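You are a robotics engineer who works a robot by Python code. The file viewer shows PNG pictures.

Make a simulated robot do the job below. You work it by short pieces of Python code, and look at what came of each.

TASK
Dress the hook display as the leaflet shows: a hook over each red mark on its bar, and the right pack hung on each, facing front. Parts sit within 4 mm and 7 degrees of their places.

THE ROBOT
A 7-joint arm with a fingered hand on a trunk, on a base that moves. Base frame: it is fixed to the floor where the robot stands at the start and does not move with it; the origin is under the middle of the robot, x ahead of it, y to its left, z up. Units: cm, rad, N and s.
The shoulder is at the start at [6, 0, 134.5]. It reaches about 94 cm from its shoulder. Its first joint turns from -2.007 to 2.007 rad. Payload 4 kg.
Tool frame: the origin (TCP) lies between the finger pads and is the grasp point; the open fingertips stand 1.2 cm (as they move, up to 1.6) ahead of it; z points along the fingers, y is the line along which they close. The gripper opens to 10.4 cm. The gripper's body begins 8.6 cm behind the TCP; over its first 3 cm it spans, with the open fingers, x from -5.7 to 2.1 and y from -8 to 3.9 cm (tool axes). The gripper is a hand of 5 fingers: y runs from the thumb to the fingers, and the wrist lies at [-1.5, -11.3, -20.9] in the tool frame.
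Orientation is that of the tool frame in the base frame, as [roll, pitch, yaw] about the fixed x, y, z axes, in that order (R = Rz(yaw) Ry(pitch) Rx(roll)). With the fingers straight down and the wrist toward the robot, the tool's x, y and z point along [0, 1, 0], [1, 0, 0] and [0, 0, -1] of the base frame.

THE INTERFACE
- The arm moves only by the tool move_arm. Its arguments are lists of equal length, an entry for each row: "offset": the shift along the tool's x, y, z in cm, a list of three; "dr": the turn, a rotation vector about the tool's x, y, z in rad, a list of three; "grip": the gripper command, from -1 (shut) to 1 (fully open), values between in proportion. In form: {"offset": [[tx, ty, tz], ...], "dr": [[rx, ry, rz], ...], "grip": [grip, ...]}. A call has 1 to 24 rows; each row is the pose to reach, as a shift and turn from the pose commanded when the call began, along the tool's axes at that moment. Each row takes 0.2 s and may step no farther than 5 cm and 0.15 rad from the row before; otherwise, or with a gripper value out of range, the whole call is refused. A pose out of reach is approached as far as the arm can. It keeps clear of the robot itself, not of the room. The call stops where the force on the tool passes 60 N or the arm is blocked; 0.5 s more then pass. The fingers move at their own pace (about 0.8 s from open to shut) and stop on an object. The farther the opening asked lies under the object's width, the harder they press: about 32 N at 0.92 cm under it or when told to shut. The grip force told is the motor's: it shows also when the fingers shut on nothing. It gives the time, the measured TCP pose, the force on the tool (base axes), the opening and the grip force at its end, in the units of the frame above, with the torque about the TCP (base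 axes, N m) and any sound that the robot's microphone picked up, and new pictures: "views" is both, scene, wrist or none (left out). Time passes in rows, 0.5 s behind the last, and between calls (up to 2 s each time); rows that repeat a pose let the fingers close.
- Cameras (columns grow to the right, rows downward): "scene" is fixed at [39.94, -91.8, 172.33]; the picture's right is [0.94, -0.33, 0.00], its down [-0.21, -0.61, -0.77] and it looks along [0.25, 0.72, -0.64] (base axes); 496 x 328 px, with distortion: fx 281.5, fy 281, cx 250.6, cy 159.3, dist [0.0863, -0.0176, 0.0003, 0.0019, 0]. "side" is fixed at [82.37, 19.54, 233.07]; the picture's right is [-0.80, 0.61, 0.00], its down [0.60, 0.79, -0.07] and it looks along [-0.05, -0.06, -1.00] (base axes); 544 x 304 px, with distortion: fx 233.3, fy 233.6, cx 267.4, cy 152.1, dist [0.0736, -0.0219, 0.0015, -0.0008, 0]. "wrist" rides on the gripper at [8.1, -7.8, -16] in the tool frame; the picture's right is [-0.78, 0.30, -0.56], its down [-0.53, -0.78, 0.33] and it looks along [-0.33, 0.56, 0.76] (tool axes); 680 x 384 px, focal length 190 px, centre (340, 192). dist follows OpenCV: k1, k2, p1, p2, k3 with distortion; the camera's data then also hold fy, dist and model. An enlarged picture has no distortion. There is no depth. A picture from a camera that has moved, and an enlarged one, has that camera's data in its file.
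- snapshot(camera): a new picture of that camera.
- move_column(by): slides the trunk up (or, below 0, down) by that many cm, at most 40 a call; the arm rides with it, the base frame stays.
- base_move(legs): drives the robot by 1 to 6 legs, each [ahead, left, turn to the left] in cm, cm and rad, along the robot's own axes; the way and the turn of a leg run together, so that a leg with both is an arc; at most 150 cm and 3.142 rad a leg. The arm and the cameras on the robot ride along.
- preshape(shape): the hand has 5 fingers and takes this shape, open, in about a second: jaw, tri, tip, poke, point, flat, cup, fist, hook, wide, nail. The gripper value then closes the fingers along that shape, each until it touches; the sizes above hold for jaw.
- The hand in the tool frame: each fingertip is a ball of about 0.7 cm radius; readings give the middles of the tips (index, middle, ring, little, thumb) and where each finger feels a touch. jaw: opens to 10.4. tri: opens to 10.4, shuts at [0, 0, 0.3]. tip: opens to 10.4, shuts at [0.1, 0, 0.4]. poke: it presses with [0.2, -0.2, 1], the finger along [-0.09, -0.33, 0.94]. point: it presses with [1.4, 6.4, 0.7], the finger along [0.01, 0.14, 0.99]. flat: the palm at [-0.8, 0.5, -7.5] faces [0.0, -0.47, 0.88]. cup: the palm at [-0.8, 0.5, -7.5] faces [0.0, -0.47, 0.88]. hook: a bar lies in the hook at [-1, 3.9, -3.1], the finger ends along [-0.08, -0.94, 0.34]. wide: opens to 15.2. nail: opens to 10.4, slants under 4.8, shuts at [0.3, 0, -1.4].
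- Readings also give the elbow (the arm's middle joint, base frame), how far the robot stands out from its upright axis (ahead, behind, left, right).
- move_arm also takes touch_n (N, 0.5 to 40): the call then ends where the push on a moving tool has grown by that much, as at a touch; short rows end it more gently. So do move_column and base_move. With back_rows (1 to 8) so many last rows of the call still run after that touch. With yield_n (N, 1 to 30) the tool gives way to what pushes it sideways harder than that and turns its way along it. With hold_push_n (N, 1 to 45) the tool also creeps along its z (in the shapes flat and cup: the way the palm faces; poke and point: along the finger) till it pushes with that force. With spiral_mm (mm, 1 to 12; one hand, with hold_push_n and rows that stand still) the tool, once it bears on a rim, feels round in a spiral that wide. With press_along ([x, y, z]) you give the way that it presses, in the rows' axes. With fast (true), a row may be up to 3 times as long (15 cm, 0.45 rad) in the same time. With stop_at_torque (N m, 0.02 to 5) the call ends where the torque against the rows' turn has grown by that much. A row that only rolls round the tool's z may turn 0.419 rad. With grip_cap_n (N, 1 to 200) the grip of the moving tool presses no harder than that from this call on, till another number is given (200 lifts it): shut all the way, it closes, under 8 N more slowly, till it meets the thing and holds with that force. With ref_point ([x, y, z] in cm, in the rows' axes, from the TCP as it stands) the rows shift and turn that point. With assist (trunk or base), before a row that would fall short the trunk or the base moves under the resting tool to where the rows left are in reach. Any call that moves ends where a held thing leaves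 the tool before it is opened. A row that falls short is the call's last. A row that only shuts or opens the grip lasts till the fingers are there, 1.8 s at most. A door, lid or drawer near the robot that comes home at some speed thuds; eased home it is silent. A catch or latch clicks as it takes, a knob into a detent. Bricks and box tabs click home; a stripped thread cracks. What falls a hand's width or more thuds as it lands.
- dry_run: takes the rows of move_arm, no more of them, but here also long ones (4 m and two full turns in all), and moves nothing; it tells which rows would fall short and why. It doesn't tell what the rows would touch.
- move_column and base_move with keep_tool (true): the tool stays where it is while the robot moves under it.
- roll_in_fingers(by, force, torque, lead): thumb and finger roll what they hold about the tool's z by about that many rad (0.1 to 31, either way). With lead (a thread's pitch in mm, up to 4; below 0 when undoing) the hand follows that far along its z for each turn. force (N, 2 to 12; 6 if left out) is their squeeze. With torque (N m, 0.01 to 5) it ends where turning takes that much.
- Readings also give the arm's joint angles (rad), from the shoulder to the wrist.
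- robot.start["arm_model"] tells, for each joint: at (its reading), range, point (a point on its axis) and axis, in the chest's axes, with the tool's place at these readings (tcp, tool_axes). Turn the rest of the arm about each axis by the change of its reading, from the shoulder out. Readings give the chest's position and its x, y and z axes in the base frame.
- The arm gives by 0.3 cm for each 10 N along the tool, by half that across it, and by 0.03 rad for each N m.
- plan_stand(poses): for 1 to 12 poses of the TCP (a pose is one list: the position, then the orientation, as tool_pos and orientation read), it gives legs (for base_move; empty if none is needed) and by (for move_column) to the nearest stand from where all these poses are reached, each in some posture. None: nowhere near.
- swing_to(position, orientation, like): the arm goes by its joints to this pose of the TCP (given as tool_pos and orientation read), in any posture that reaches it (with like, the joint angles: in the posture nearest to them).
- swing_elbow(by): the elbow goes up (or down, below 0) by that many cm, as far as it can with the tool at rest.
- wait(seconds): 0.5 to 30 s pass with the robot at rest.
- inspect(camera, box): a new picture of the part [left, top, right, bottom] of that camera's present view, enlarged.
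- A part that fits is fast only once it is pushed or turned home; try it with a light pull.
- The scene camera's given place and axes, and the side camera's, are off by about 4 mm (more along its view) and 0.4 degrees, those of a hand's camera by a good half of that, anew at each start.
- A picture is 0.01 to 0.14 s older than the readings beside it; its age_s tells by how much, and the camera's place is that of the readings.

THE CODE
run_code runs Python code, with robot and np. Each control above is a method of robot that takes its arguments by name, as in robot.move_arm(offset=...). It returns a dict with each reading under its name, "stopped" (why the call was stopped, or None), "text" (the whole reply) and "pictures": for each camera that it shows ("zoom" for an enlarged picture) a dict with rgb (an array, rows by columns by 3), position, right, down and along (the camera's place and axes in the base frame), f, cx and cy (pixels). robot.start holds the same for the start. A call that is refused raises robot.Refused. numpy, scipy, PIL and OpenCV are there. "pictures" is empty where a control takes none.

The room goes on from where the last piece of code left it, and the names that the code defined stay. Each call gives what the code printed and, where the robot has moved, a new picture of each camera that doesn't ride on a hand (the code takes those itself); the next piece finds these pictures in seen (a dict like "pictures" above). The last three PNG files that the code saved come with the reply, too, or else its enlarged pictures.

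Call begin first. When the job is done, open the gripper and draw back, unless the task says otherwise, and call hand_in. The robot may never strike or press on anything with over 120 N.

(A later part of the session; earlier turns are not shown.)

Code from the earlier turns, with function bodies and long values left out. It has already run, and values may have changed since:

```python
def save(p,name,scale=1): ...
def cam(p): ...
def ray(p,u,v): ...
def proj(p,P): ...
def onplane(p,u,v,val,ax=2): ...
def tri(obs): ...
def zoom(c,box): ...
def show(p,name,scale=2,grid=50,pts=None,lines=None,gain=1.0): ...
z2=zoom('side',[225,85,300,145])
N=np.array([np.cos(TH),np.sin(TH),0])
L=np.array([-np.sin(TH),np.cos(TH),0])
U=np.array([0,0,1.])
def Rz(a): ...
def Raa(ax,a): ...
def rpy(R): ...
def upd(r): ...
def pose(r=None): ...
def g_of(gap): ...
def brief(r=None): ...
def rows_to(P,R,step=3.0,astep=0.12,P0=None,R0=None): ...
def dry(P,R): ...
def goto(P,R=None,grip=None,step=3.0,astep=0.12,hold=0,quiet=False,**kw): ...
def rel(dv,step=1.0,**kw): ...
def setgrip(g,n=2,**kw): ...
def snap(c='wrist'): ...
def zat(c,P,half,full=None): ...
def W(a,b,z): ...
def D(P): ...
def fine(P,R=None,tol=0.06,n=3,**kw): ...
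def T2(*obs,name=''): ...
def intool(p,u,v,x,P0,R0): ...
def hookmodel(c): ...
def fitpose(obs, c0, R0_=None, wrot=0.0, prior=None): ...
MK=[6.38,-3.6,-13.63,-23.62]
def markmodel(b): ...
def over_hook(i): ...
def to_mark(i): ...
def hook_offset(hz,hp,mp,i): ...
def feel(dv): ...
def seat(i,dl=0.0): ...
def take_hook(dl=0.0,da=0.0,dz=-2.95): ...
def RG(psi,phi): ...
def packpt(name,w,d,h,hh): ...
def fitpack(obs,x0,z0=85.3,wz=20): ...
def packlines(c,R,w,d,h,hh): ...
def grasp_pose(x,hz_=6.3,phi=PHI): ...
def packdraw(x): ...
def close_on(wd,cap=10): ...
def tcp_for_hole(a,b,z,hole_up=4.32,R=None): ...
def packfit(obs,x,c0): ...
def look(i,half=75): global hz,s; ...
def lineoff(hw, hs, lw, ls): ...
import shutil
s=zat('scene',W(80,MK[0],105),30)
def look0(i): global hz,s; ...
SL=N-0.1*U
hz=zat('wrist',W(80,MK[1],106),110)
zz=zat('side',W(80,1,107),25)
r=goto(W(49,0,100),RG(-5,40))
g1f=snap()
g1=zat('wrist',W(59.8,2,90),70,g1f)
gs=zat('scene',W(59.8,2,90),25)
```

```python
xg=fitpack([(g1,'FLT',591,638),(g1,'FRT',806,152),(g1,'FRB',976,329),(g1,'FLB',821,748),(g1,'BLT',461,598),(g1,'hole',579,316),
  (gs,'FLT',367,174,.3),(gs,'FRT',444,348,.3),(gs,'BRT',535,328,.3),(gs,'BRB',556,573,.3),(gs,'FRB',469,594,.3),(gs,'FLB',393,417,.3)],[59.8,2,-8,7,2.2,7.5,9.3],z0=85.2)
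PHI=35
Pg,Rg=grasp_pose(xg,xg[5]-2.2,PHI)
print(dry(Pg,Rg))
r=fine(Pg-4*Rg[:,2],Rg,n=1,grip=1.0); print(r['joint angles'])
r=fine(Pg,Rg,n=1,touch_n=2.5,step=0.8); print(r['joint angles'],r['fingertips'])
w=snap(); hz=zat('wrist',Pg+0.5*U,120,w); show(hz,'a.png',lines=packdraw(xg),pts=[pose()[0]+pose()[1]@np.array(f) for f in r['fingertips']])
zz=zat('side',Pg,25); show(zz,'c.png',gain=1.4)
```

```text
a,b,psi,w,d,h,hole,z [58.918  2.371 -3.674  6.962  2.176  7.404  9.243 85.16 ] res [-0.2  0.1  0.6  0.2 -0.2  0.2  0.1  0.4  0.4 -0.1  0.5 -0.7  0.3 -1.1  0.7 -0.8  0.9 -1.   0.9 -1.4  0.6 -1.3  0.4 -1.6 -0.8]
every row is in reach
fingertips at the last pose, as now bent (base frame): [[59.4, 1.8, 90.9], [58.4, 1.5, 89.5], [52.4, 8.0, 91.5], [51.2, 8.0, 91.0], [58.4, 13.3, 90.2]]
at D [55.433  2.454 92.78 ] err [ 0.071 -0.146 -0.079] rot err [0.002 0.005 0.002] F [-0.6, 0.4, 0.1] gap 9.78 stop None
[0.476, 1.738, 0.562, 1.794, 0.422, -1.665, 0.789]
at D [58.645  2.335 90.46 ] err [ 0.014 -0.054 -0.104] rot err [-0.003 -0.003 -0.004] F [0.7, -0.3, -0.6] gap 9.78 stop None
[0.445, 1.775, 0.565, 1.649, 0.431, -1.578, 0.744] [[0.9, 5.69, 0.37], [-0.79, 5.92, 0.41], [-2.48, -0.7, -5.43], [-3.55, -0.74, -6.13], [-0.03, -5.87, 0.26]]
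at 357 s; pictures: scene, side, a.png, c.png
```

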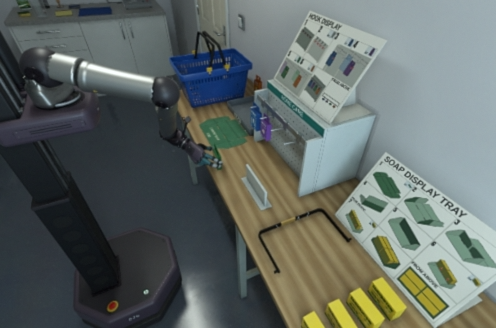

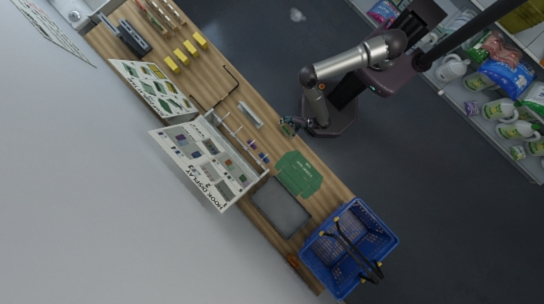

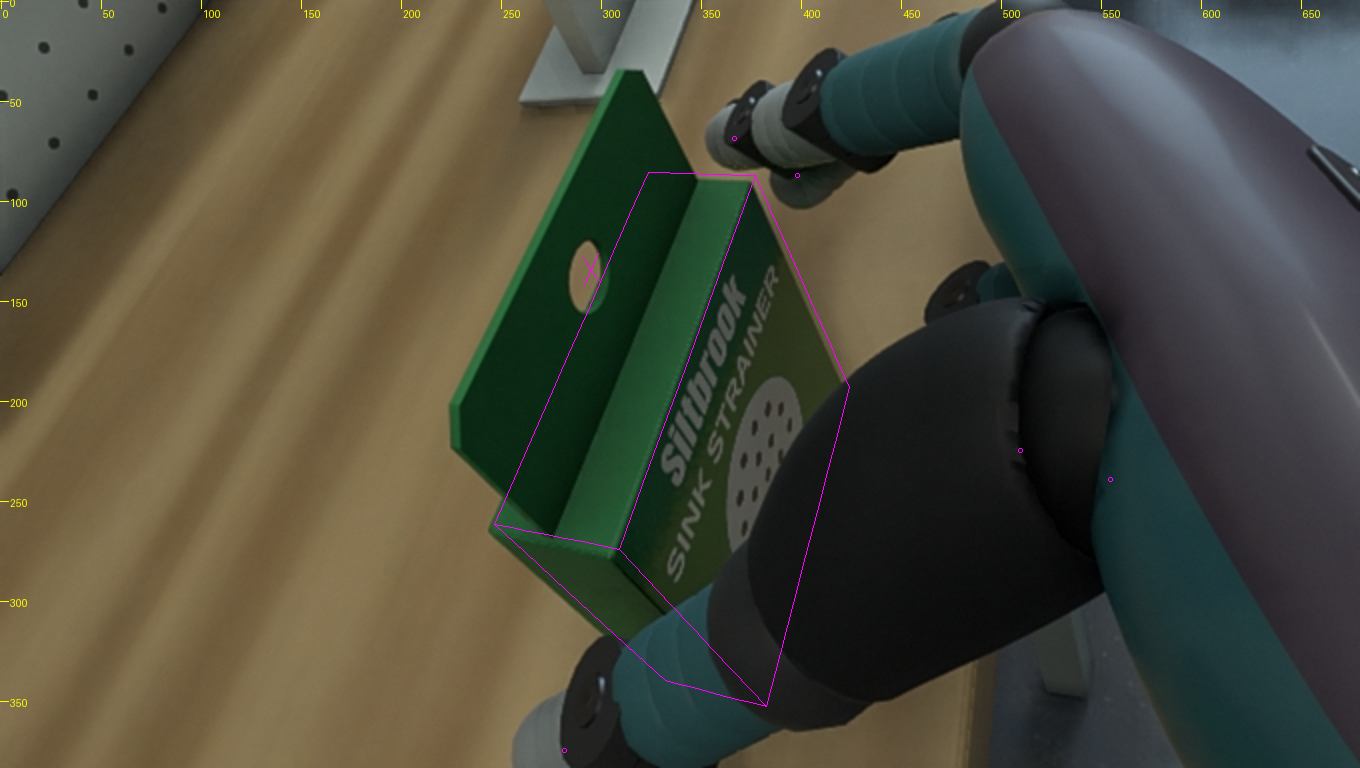

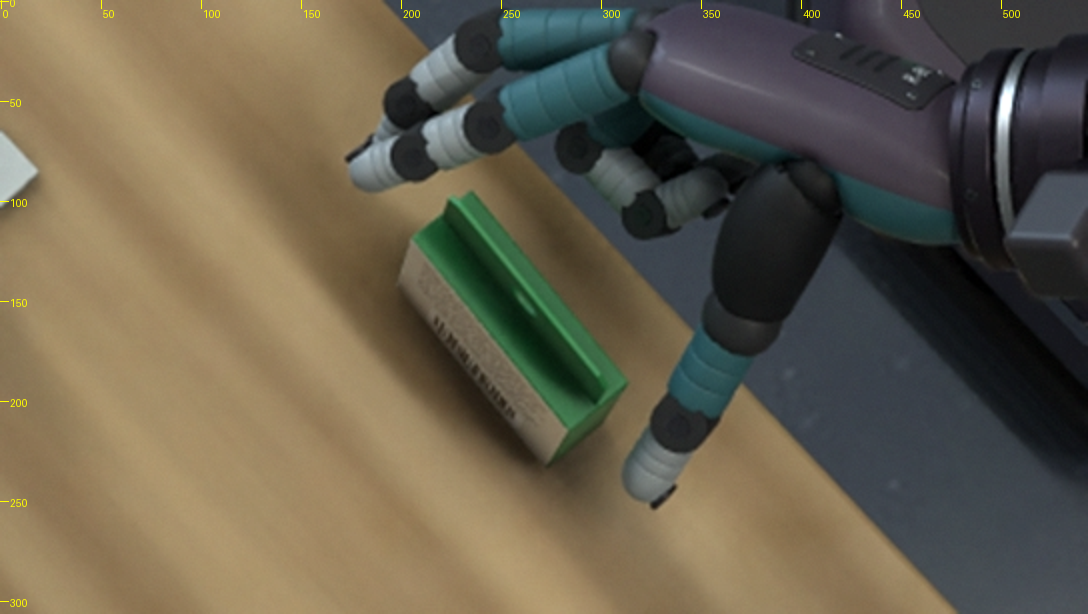

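```python
r=rel(0.12*L+0.05*N,hold=1)
r=close_on(7.0)
t=r.get('touch')
if t and t[4] is not None and t[0] is not None and t[1] is not None:
    r=rel(3*U,step=0.6,hold=3); print(r['fingertips'],r.get('touch'),r.get('mean force'))
    hz=zat('wrist',pose()[0]+0.5*U,120); show(hz,'c.png',lines=packdraw(xg+np.array([0,0,0,0,0,0,0,3])))
    R0g=RG(0,PHI); HU=xg[6]-(xg[5]-2.2)
    r=goto(W(56,2,106),R0g)
    r=upd(robot.base_move(legs=[[11,-8,0]])); brief(); print(D(pose()[0]),r['robot x, y, heading'],r['touch'])
    print(dry(tcp_for_hole(80.4,MK[2],109.0,HU),R0g))
    r=goto(W(67,MK[2],106),R0g,astep=0.1)
    r=fine(tcp_for_hole(74.5,MK[2],109.5,HU),R0g,n=1); print(r['joint angles'],r['elbow'],r['touch'])
    look0(2)
```

```text
t 359.5 pos [58.2, 7.69, 90.34] ori [3.13, -0.957, 0.037] F [0.0, -0.4, -0.1] T [0.0, 0.02, 0.01] gap 9.78 gf 0.0 stop None
t 360.9 pos [58.19, 7.71, 90.34] ori [3.13, -0.957, 0.037] F [-1.3, -0.5, 0.1] T [0.01, -0.01, 0.01] gap 7.81 gf 0.1 stop None
t 362.7 pos [58.2, 7.71, 90.33] ori [3.13, -0.957, 0.037] F [-0.3, -1.1, 0.5] T [-0.01, -0.01, 0.0] gap 6.34 gf 10.7 stop None
[[0.88, 4.09, 0.38], [-0.87, 3.99, 0.4], [-2.34, -0.71, -6.34], [-3.61, -0.73, -6.8], [-0.03, -3.88, 0.33]] [[0.88, 3.57, 0.42], [-0.78, 3.55, 0.39], None, None, [-0.05, -3.46, 0.3]] [0.21, 0.09, 0.03]
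t 364.4 pos [58.2, 7.75, 93.45] ori [3.13, -0.957, 0.037] F [1.3, 0.0, 0.0] T [-0.01, 0.01, 0.01] gap 6.34 gf 10.1 stop None
[[0.88, 4.09, 0.38], [-0.87, 3.99, 0.4], [-2.49, -0.45, -6.64], [-3.67, -0.48, -7.17], [-0.03, -3.88, 0.33]] [[0.9, 3.55, 0.4], [-0.75, 3.67, 0.3], None, None, [0.06, -3.39, 0.23]] [-0.31, -0.1, 0.1]
t 366.0 pos [55.33, 6.98, 105.83] ori [3.141, -0.959, 0.084] F [0.2, 0.2, -1.4] T [0.02, -0.02, -0.05] gap 6.34 gf 9.9 stop None
t 367.7 pos [66.94, 0.19, 105.73] ori [-3.139, -0.962, 0.085] F [-0.3, 0.1, 0.2] T [0.0, 0.02, -0.01] gap 6.34 gf 10.4 stop None
[ 66.688  -5.808 105.73 ] [14.6, 2.1, 0.097] [[0.87, 3.54, 0.38], [-0.74, 3.62, 0.35], None, None, [0.0, -3.41, 0.34]]
every row is in reach
fingertips at the last pose, as now bent (base frame): [[82.1, -10.4, 105.8], [81.2, -10.4, 104.4], [74.1, -6.6, 107.0], [73.0, -6.6, 106.3], [80.8, -2.5, 105.1]]
t 369.0 pos [67.92, -7.73, 106.24] ori [-3.14, -0.962, 0.085] F [0.1, 0.5, -0.5] T [-0.02, 0.0, -0.01] gap 6.34 gf 9.4 stop None
at D [ 74.275 -13.549 105.67 ] err [0.062 0.081 0.009] rot err [ 0.002  0.001 -0.002] F [-0.1, 0.2, 0.1] gap 6.34 stop None
[0.688, 1.318, 0.637, 1.909, 0.461, -1.342, 0.572] [49.04, -16.42, 145.15] [[0.88, 3.64, 0.37], [-0.77, 3.56, 0.41], None, None, [0.02, -3.43, 0.32]]
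at 371 s; pictures: scene, side, c.png, a.png, b.png
```

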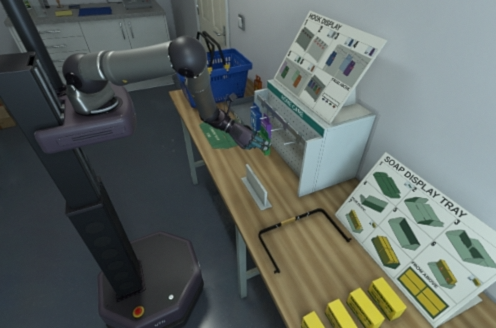

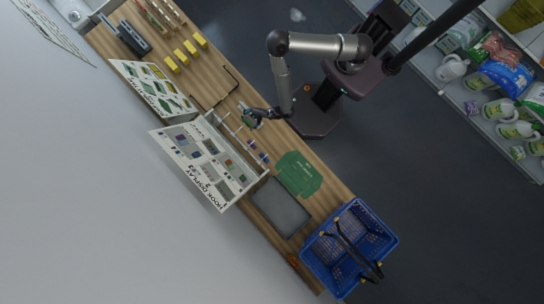

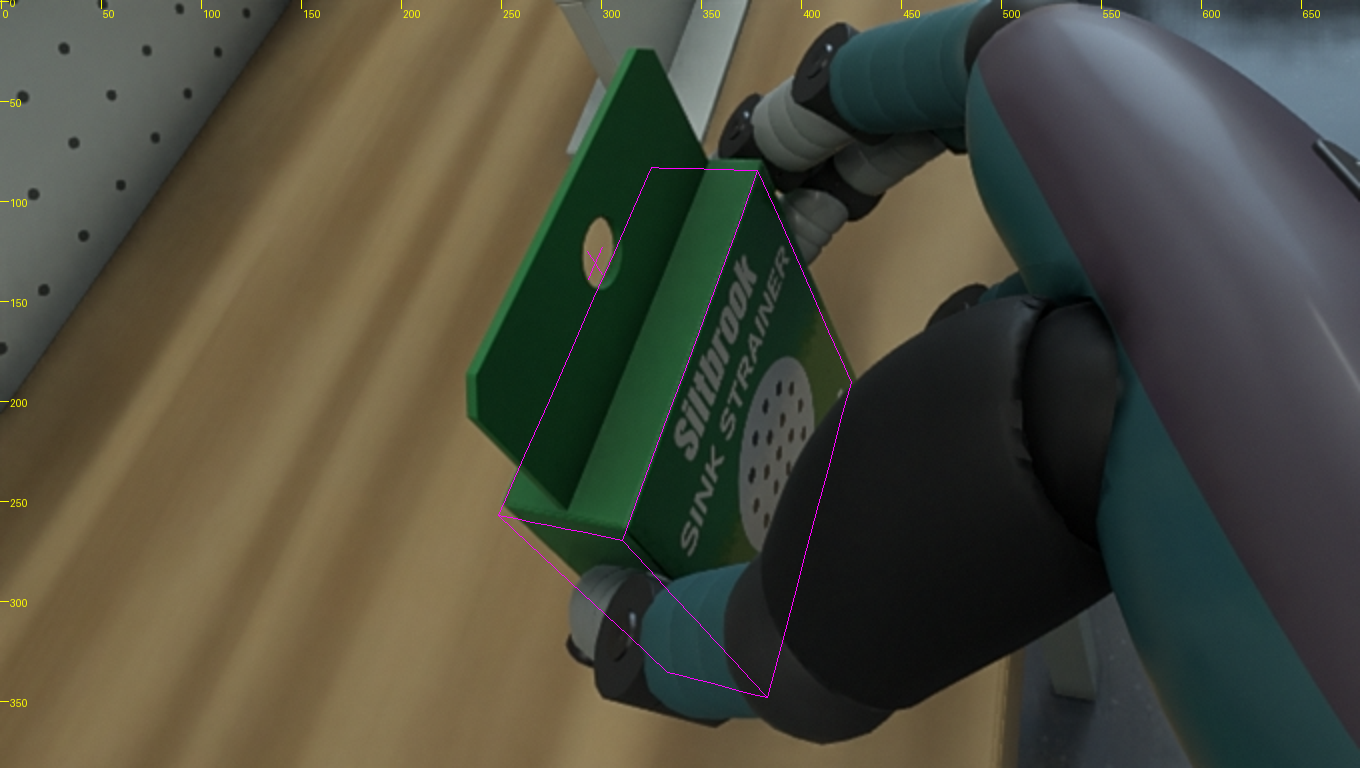

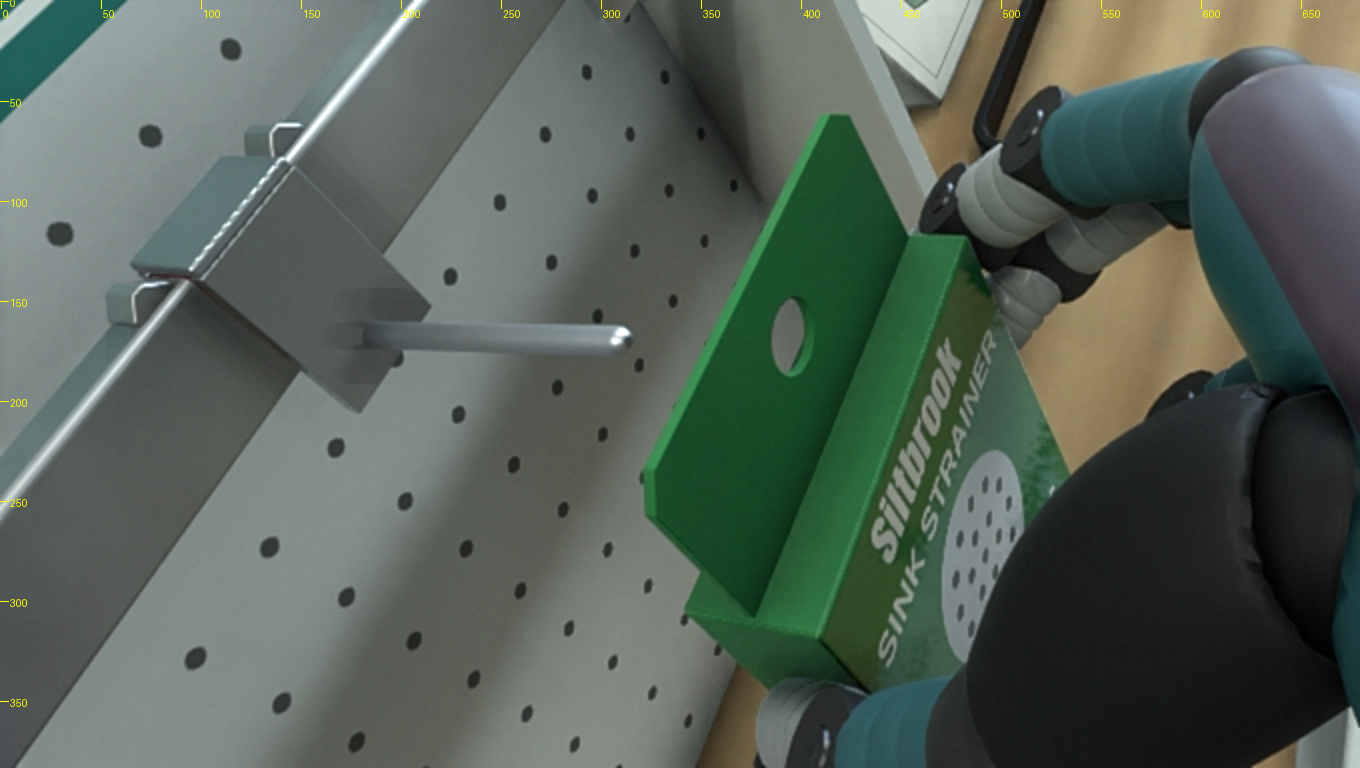

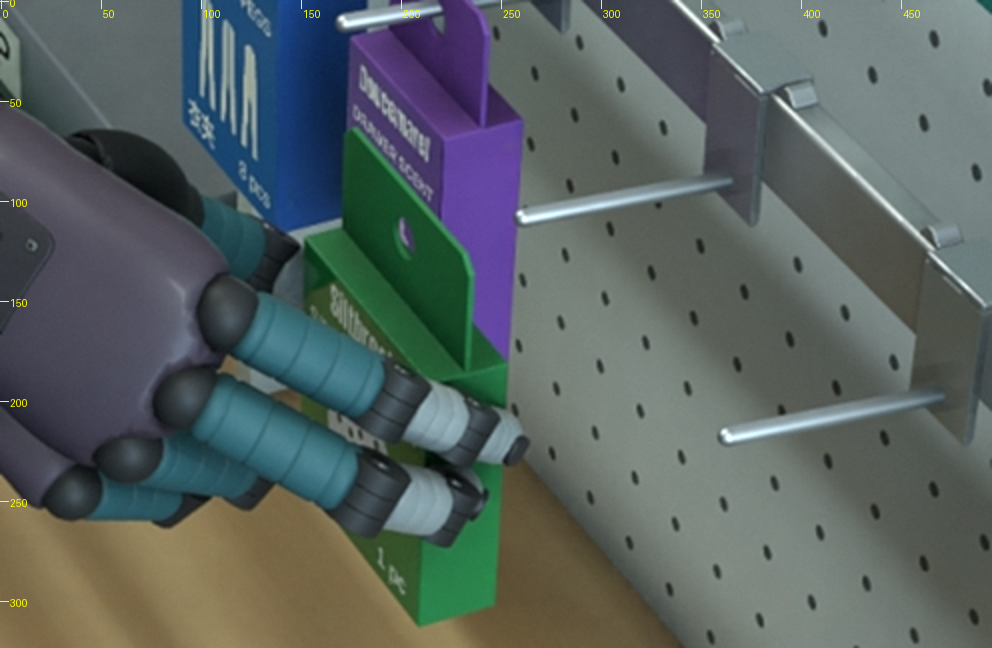

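```python
hole=T2((hz,793,336),(s,404,238),name='hole'); tip=T2((hz,619,340),(s,523,217),name='tip'); root=T2((hz,370,335),(s,729,180),name='root')
dv=D(tip-hole); print('tip-hole',dv)
packfit([(hz,'FLT',819,638),(hz,'FRT',965,237),(hz,'BLT',685,611),(hz,'hole',793,336)],xg,hole-9.2*U)
packfit([(s,'BRT',508,363),(s,'BRB',495,604),(s,'FRB',419,626),(s,'FLT',304,238),(s,'hole',404,238)],xg,hole-9.2*U)
r=rel(W(dv[0]-1.0,dv[1],dv[2]+0.1),step=0.6,hold=2)
look(2)
```

```text
hole [ 74.336 -13.806 109.689] [0.117 0.117]
tip [ 77.621 -13.739 109.346] [0.11 0.11]
root [ 83.471 -13.721 108.88 ] [0.167 0.167]
tip-hole [ 3.285  0.066 -0.343]
c [ 74.766 -13.814 100.458] rot deg [ 0.099 -1.703  0.407] hole [ 74.491 -13.831 109.697] res [ 0.8 -0.   0.3  0.1 -0.5 -0.4 -0.6  0.3]
c [ 74.61  -13.304  99.904] rot deg [-0.809 -0.02  -0.374] hole [ 74.607 -13.174 109.146] res [-0.4  0.2  0.4 -0.1 -0.3 -0.  -0.3  0.2  0.6 -0.3]
t 372.4 pos [77.38, -6.63, 105.39] ori [3.141, -0.961, 0.093] F [0.2, 0.3, -0.3] T [0.06, -0.03, -0.01] gap 6.34 gf 10.0 stop None
at 372 s; pictures: scene, side, a.png, b.png
```

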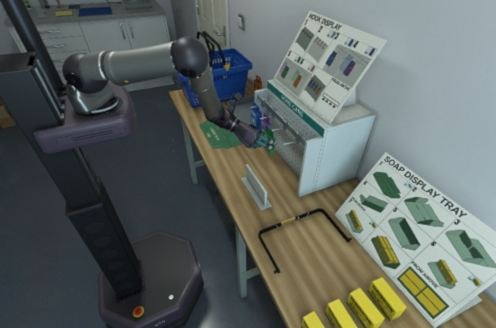

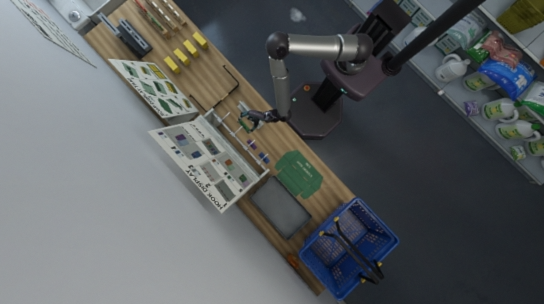

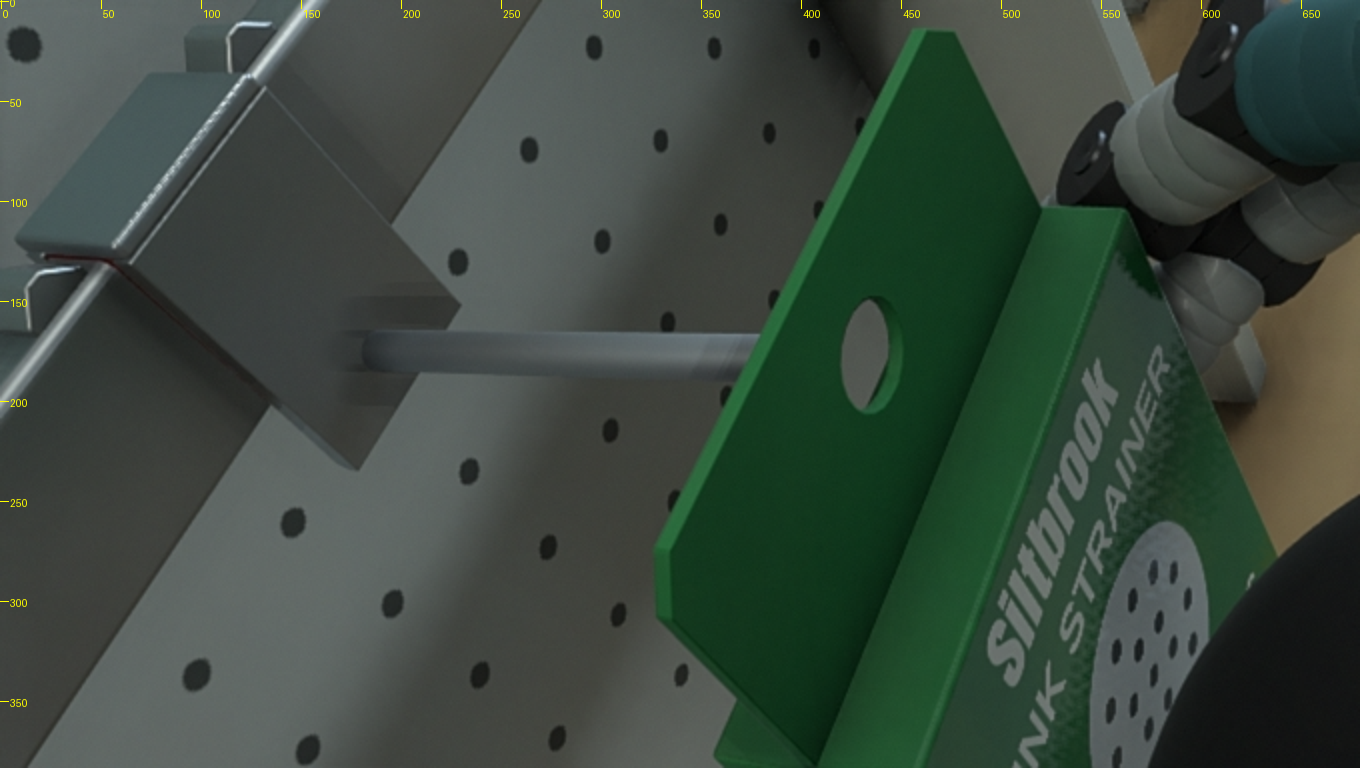

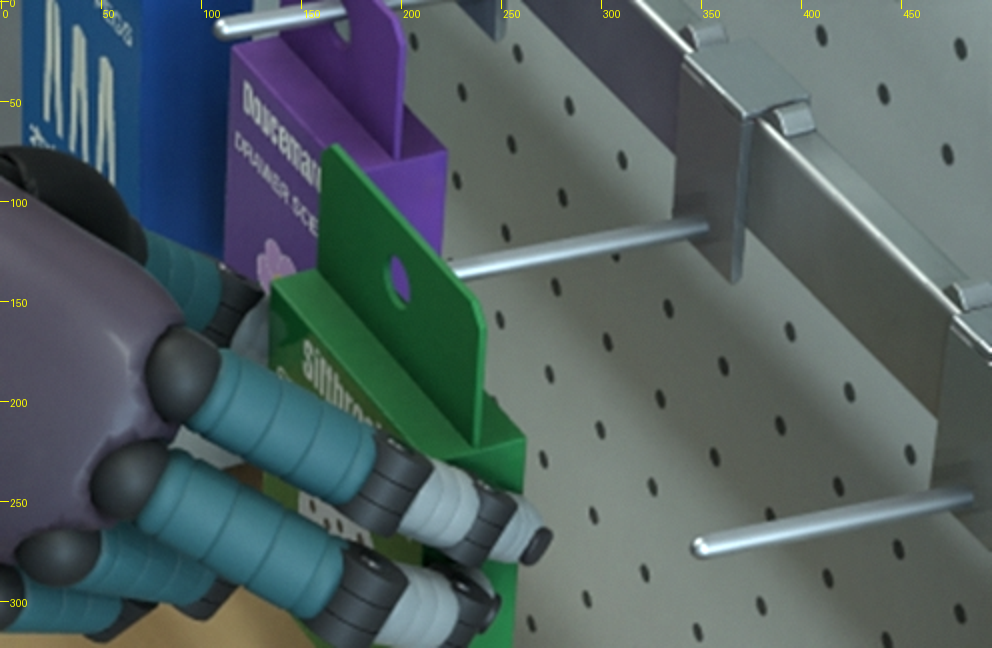

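```python
X,d=lineoff((872,355),(397,281),((368,350),(745,357)),((706,226),(458,269)))
r=rel(d[0]*L+d[1]*U,hold=2)
SL=N-0.09*U
r=rel(1.9*SL,step=0.3,touch_n=1.5,hold=2); print(r.get('mean force'))
if not r['stopped']:
    r=rel(1.7*SL,step=0.3,touch_n=1.5,hold=2); print(r.get('mean force'))
look(2,85)
zz=zat('side',W(79,-10,107),25); show(zz,'c.png',gain=1.4)
```

```text
hole [ 76.454 -13.788 109.45 ] shift b,z [ 0.05  -0.002]
t 373.2 pos [77.41, -6.58, 105.42] ori [3.141, -0.961, 0.093] F [0.2, -0.1, -0.6] T [0.02, 0.0, -0.02] gap 6.34 gf 10.2 stop None
t 375.2 pos [79.34, -6.32, 105.32] ori [3.141, -0.964, 0.095] F [-1.2, -0.4, -0.5] T [-0.01, 0.0, -0.01] gap 6.34 gf 10.1 stop None
[0.2, -0.1, 0.03]
t 377.0 pos [81.07, -6.21, 105.25] ori [3.14, -0.962, 0.094] F [0.4, -0.3, 0.0] T [0.01, 0.0, -0.01] gap 6.34 gf 9.8 stop None
[0.26, 0.12, -0.06]
at 377 s; pictures: scene, side, a.png, b.png, c.png
```

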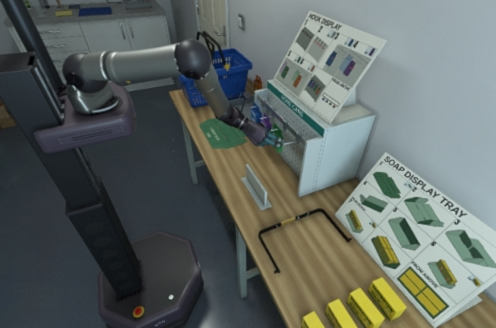

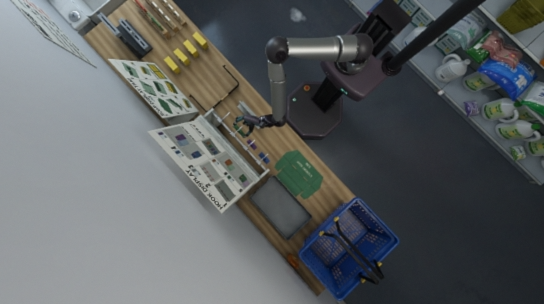

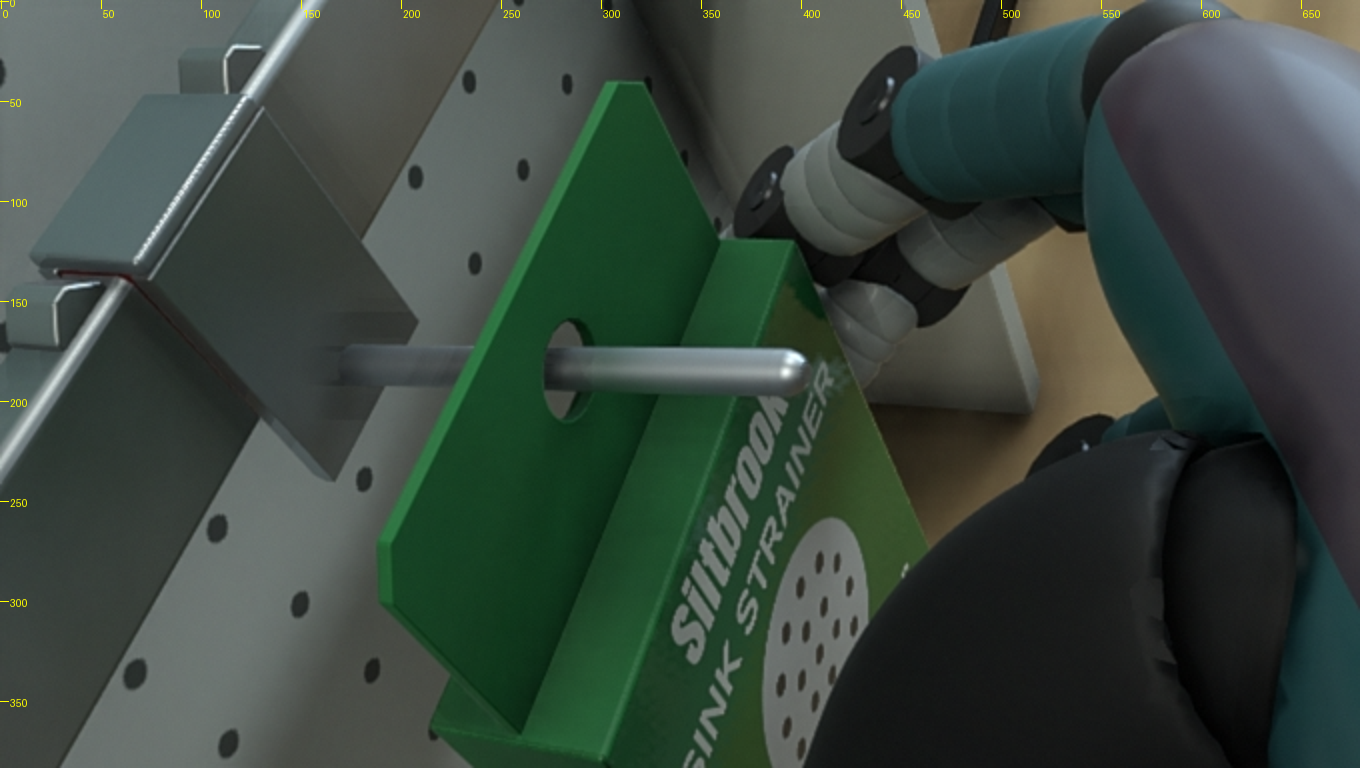

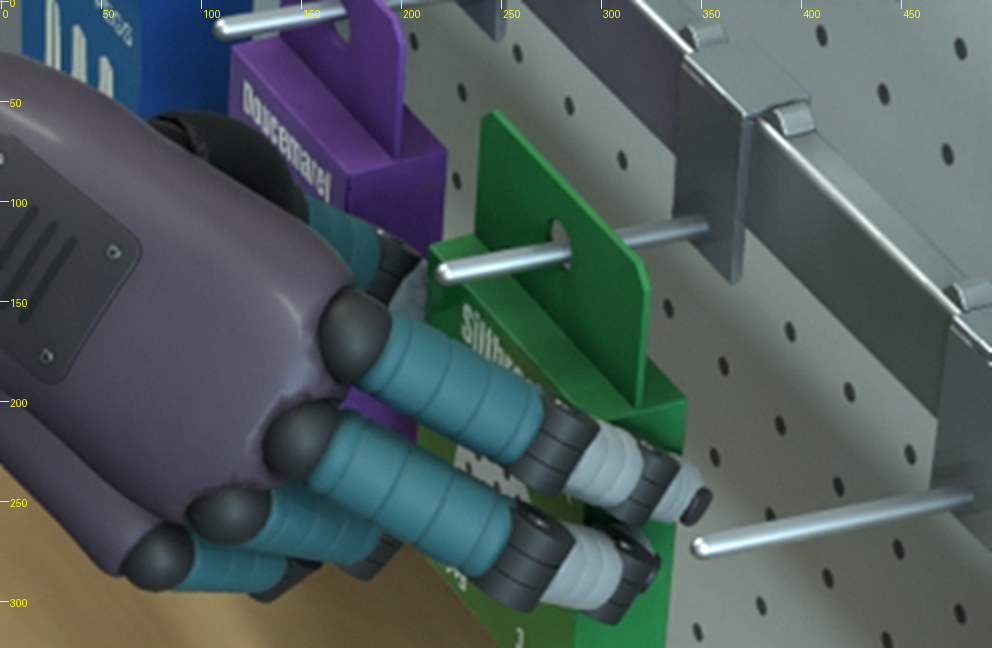

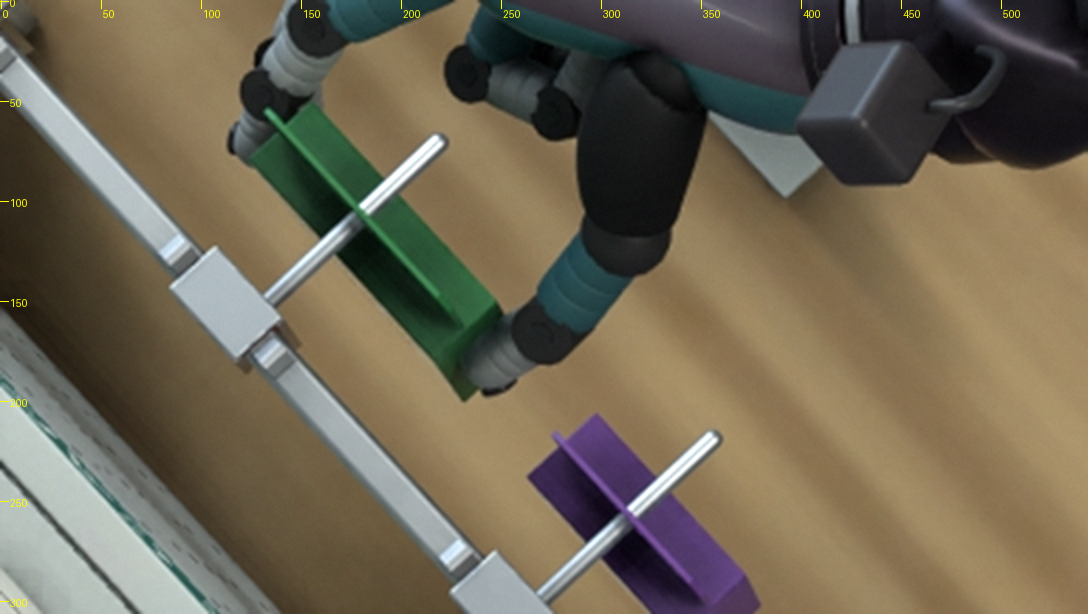

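```python
r=rel(0.17*SL-0.4*U-0.04*L,step=0.1,hold=4); print(r.get('mean force'))
look(2,85); shutil.copy('a.png','c.png')
r=setgrip(g_of(8.2),n=4)
r=rel(-7*N,step=0.75)
r=upd(robot.wait(seconds=1))
hz=zat('wrist',W(80,MK[2],106),110); show(hz,'a.png',gain=1.2)
zz=zat('side',W(80,-9,107),25); show(zz,'b.png',gain=1.4)
```

```text
t 378.9 pos [81.24, -6.24, 104.81] ori [3.138, -0.963, 0.097] F [-0.2, -0.3, 0.9] T [-0.02, 0.02, -0.02] gap 6.34 gf 9.8 stop None
[-0.17, 0.22, 0.34]
t 380.6 pos [81.24, -6.24, 104.79] ori [3.141, -0.963, 0.094] F [-0.1, 1.0, -1.1] T [0.01, -0.01, 0.02] gap 8.25 gf 0.1 stop None
t 383.1 pos [74.26, -6.92, 104.68] ori [3.141, -0.963, 0.094] F [0.2, -0.6, -0.9] T [0.0, -0.02, 0.02] gap 8.25 gf 0.0 stop None
at 384 s; pictures: scene, side, c.png, a.png, b.png
```

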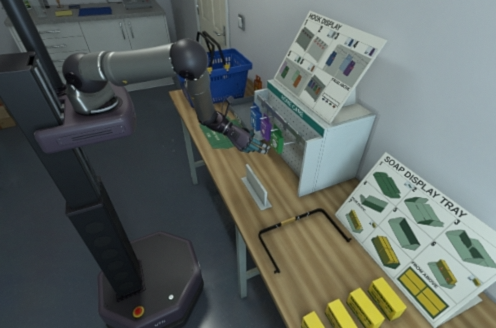

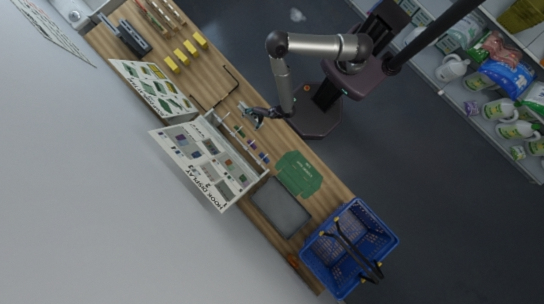

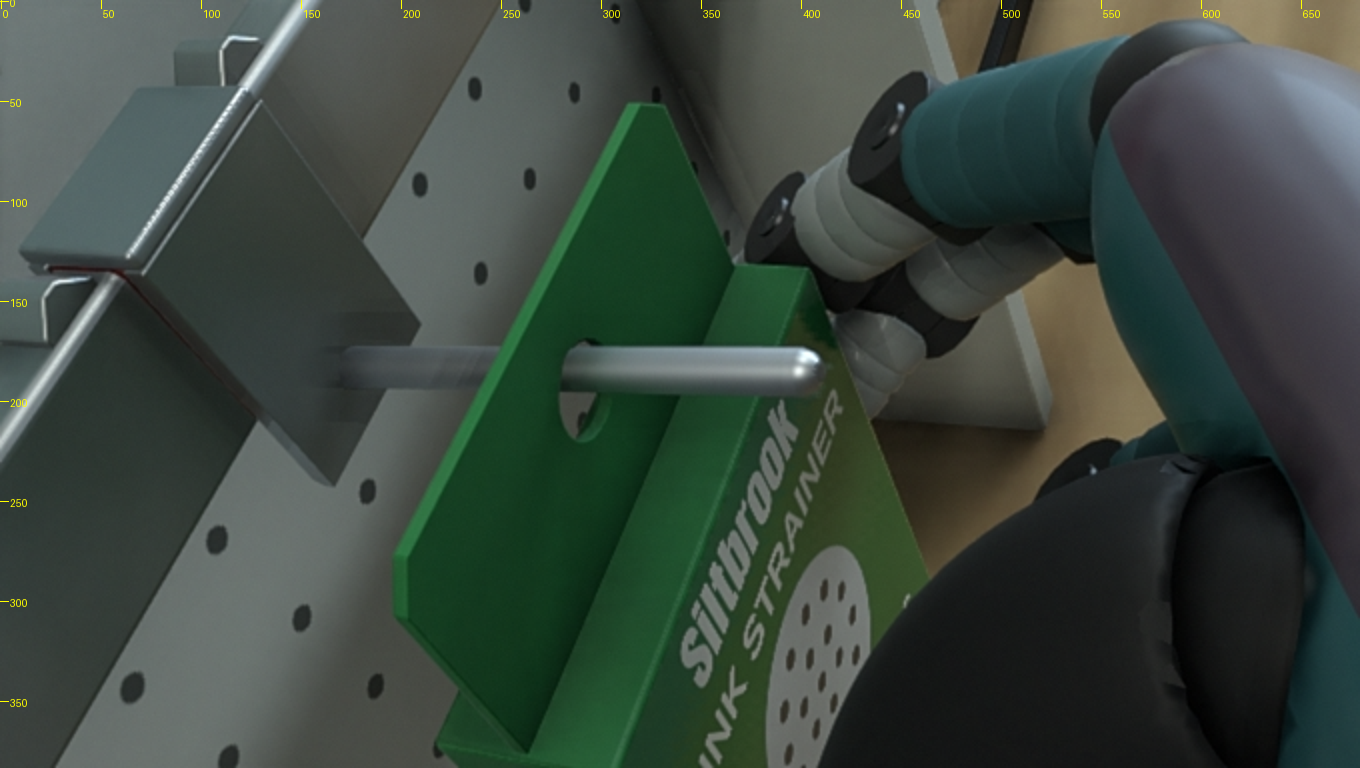

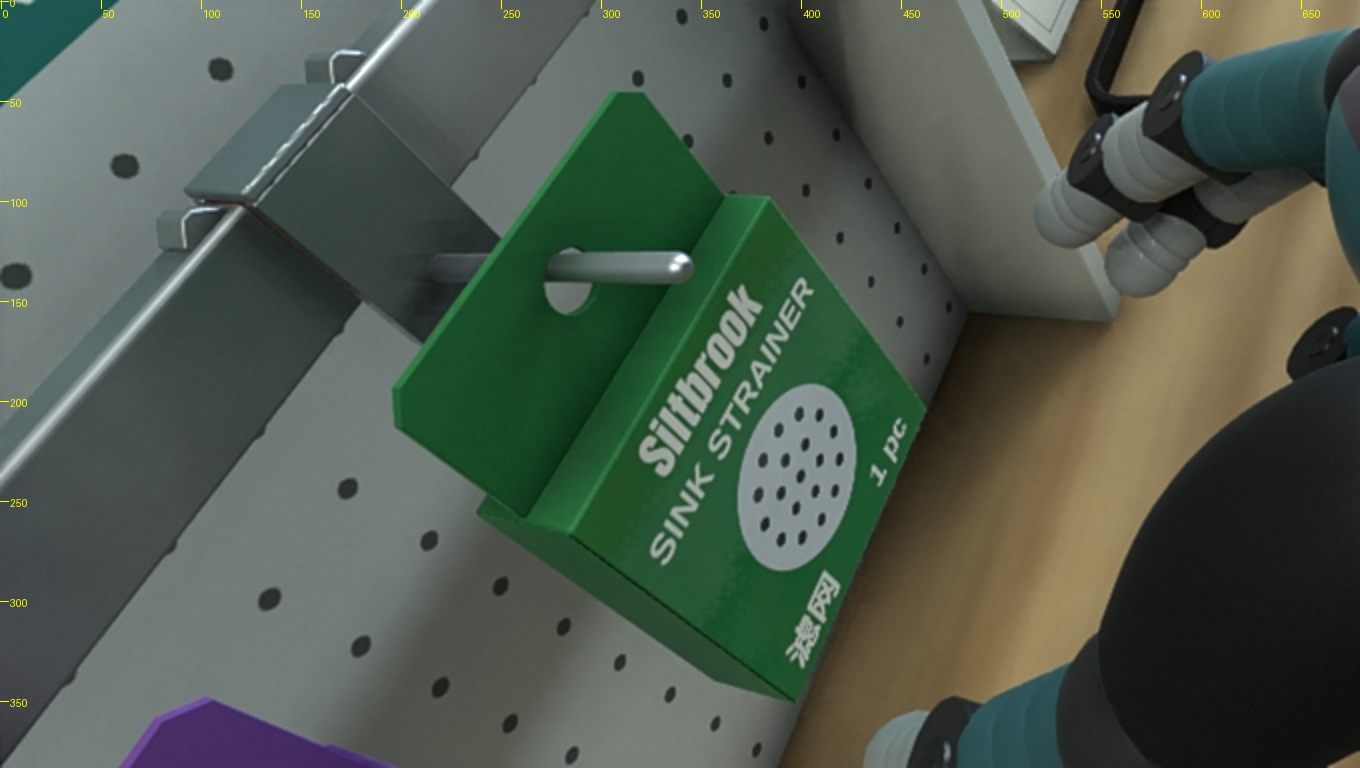

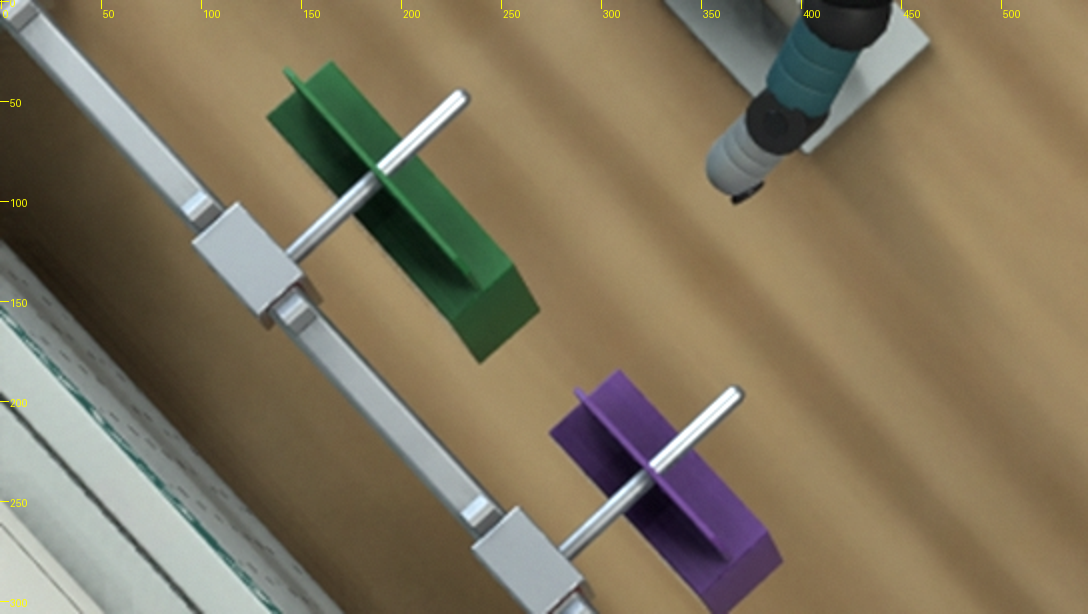

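```python
goto(W(64,-10,112),R0g,quiet=True,grip=1.0)
r=goto(W(62,-8,124),RG(45,65)); print(r['joint angles'],r['elbow'])
o1=zoom('side',[265,215,345,290]); show(o1,'a.png',gain=1.8)
o2=zoom('scene',[200,35,290,110]); show(o2,'b.png',gain=1.5)
```

```text
t 388.1 pos [62.34, -2.61, 124.0] ori [-3.135, -0.437, 0.871] F [0.0, -0.1, 0.4] T [0.03, 0.0, 0.0] gap 9.78 gf 0.0 stop None
[1.016, 0.234, 0.744, 2.332, 0.698, -0.166, -0.141] [25.27, -3.5, 170.29]
at 389 s; pictures: scene, side, a.png, b.png
```

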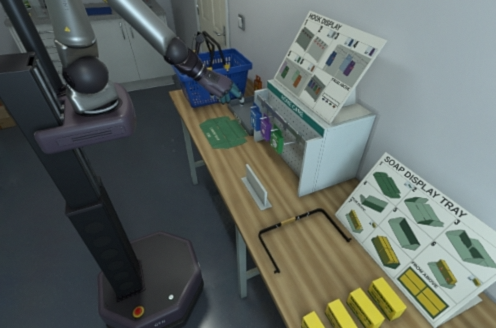

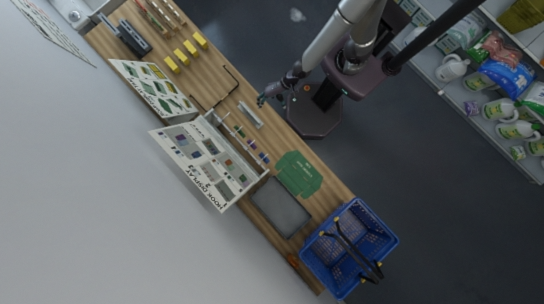

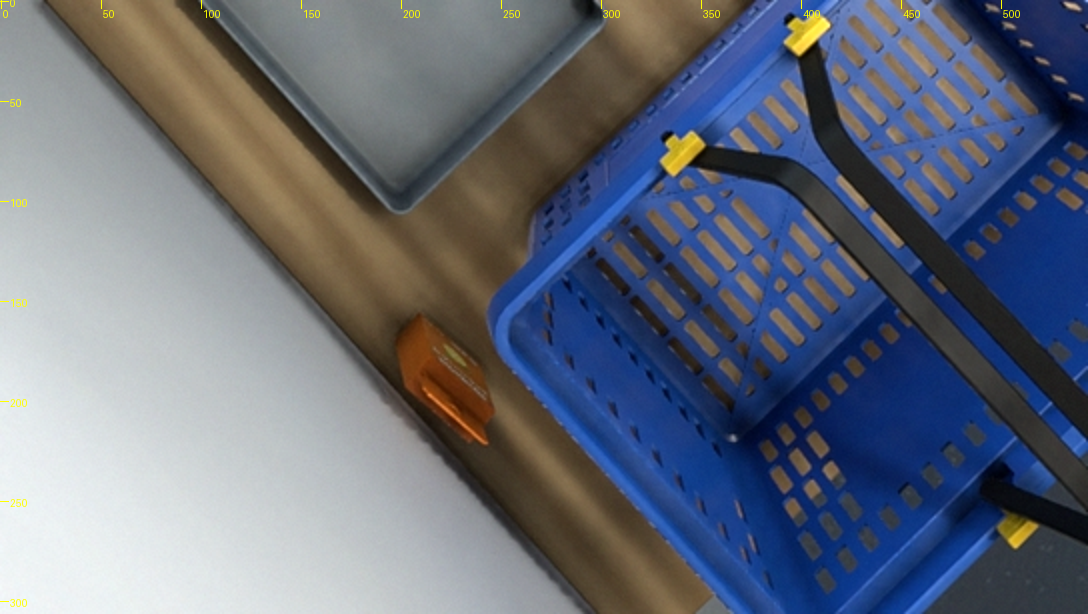

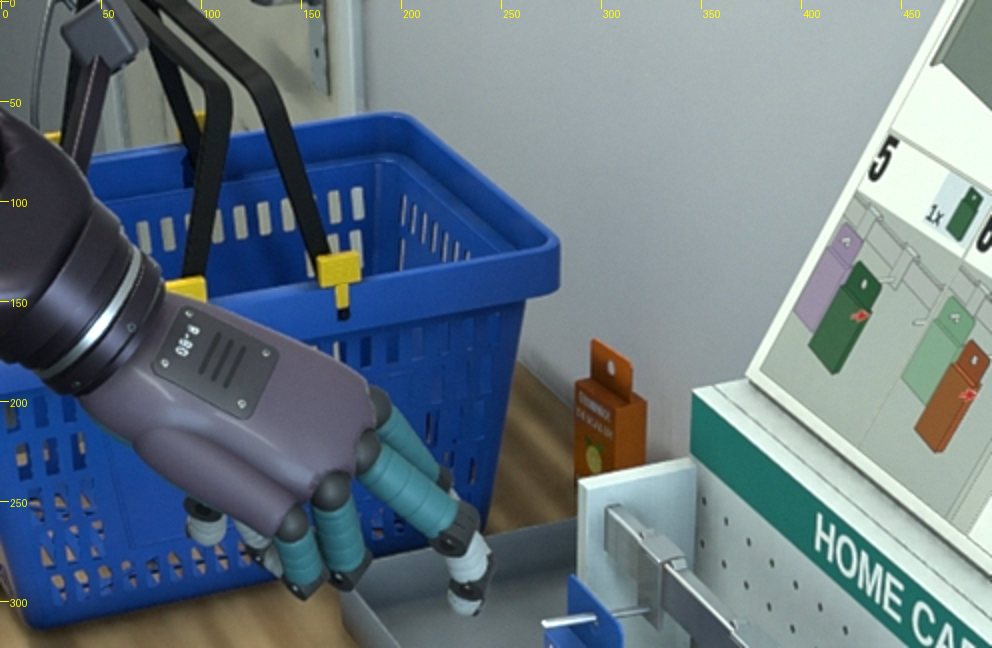

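```python
T2((o1,452,408),(o2,610,365),name='orange hole'); T2((o1,682,155),(o2,339,268),name='handle pivot'); T2((o1,491,318),(o2,556,240),name='rim corner')
print('wall foot',D(onplane(o1,45/2,0,85.2)),D(onplane(o1,590/2,612/2,85.2)))
print('tray corner',D(onplane(o1,402/2,212/2,89.5)))
r=upd(robot.base_move(legs=[[9,36,-0.007]])); brief(); print(D(pose()[0]),D(list(r['robot x, y, heading'][:2])+[0]),r['robot x, y, heading'])
print(dry(W(94,40,112),RG(75,45)))
r=goto(W(86,38,116),RG(75,45)); print(r['joint angles'],r['elbow'])
o3f=snap(); show(o3f,'c.png',1.5); o3=zat('wrist',W(107,60,95),70,o3f); show(o3,'a.png',gain=1.3)
```

```text
orange hole [108.036  61.314  95.25 ] [0.353 0.353]
handle pivot [ 85.041  55.025 108.639] [0.264 0.264]
rim corner [100.369  54.344 108.296] [0.288 0.288]
wall foot [112.417  23.368  85.2  ] [112.5    81.863  85.2  ]
tray corner [102.835  51.039  89.5  ]
t 393.5 pos [67.76, 34.12, 124.1] ori [-3.135, -0.438, 0.868] F [0.1, -0.7, -0.9] T [0.01, 0.01, -0.03] gap 9.78 gf 0.1 stop None
[ 70.544  27.912 124.1  ] [23.538 37.211  0.   ] [20.11, 39.17, 0.093]
every row is in reach
fingertips at the last pose, as now bent (base frame): [[95.9, 48.0, 112.4], [95.8, 46.8, 111.1], [88.4, 42.7, 114.1], [88.1, 41.5, 113.8], [84.3, 49.3, 111.8]]
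t 395.6 pos [82.0, 45.29, 115.93] ori [-3.14, -0.789, 1.396] F [0.2, -0.1, -0.5] T [0.0, -0.01, -0.02] gap 9.78 gf 0.0 stop None
[1.019, 1.169, 1.002, 1.82, 0.105, -0.075, -0.276] [45.53, 13.84, 149.8]
at 396 s; pictures: scene, side, c.png, a.png
```

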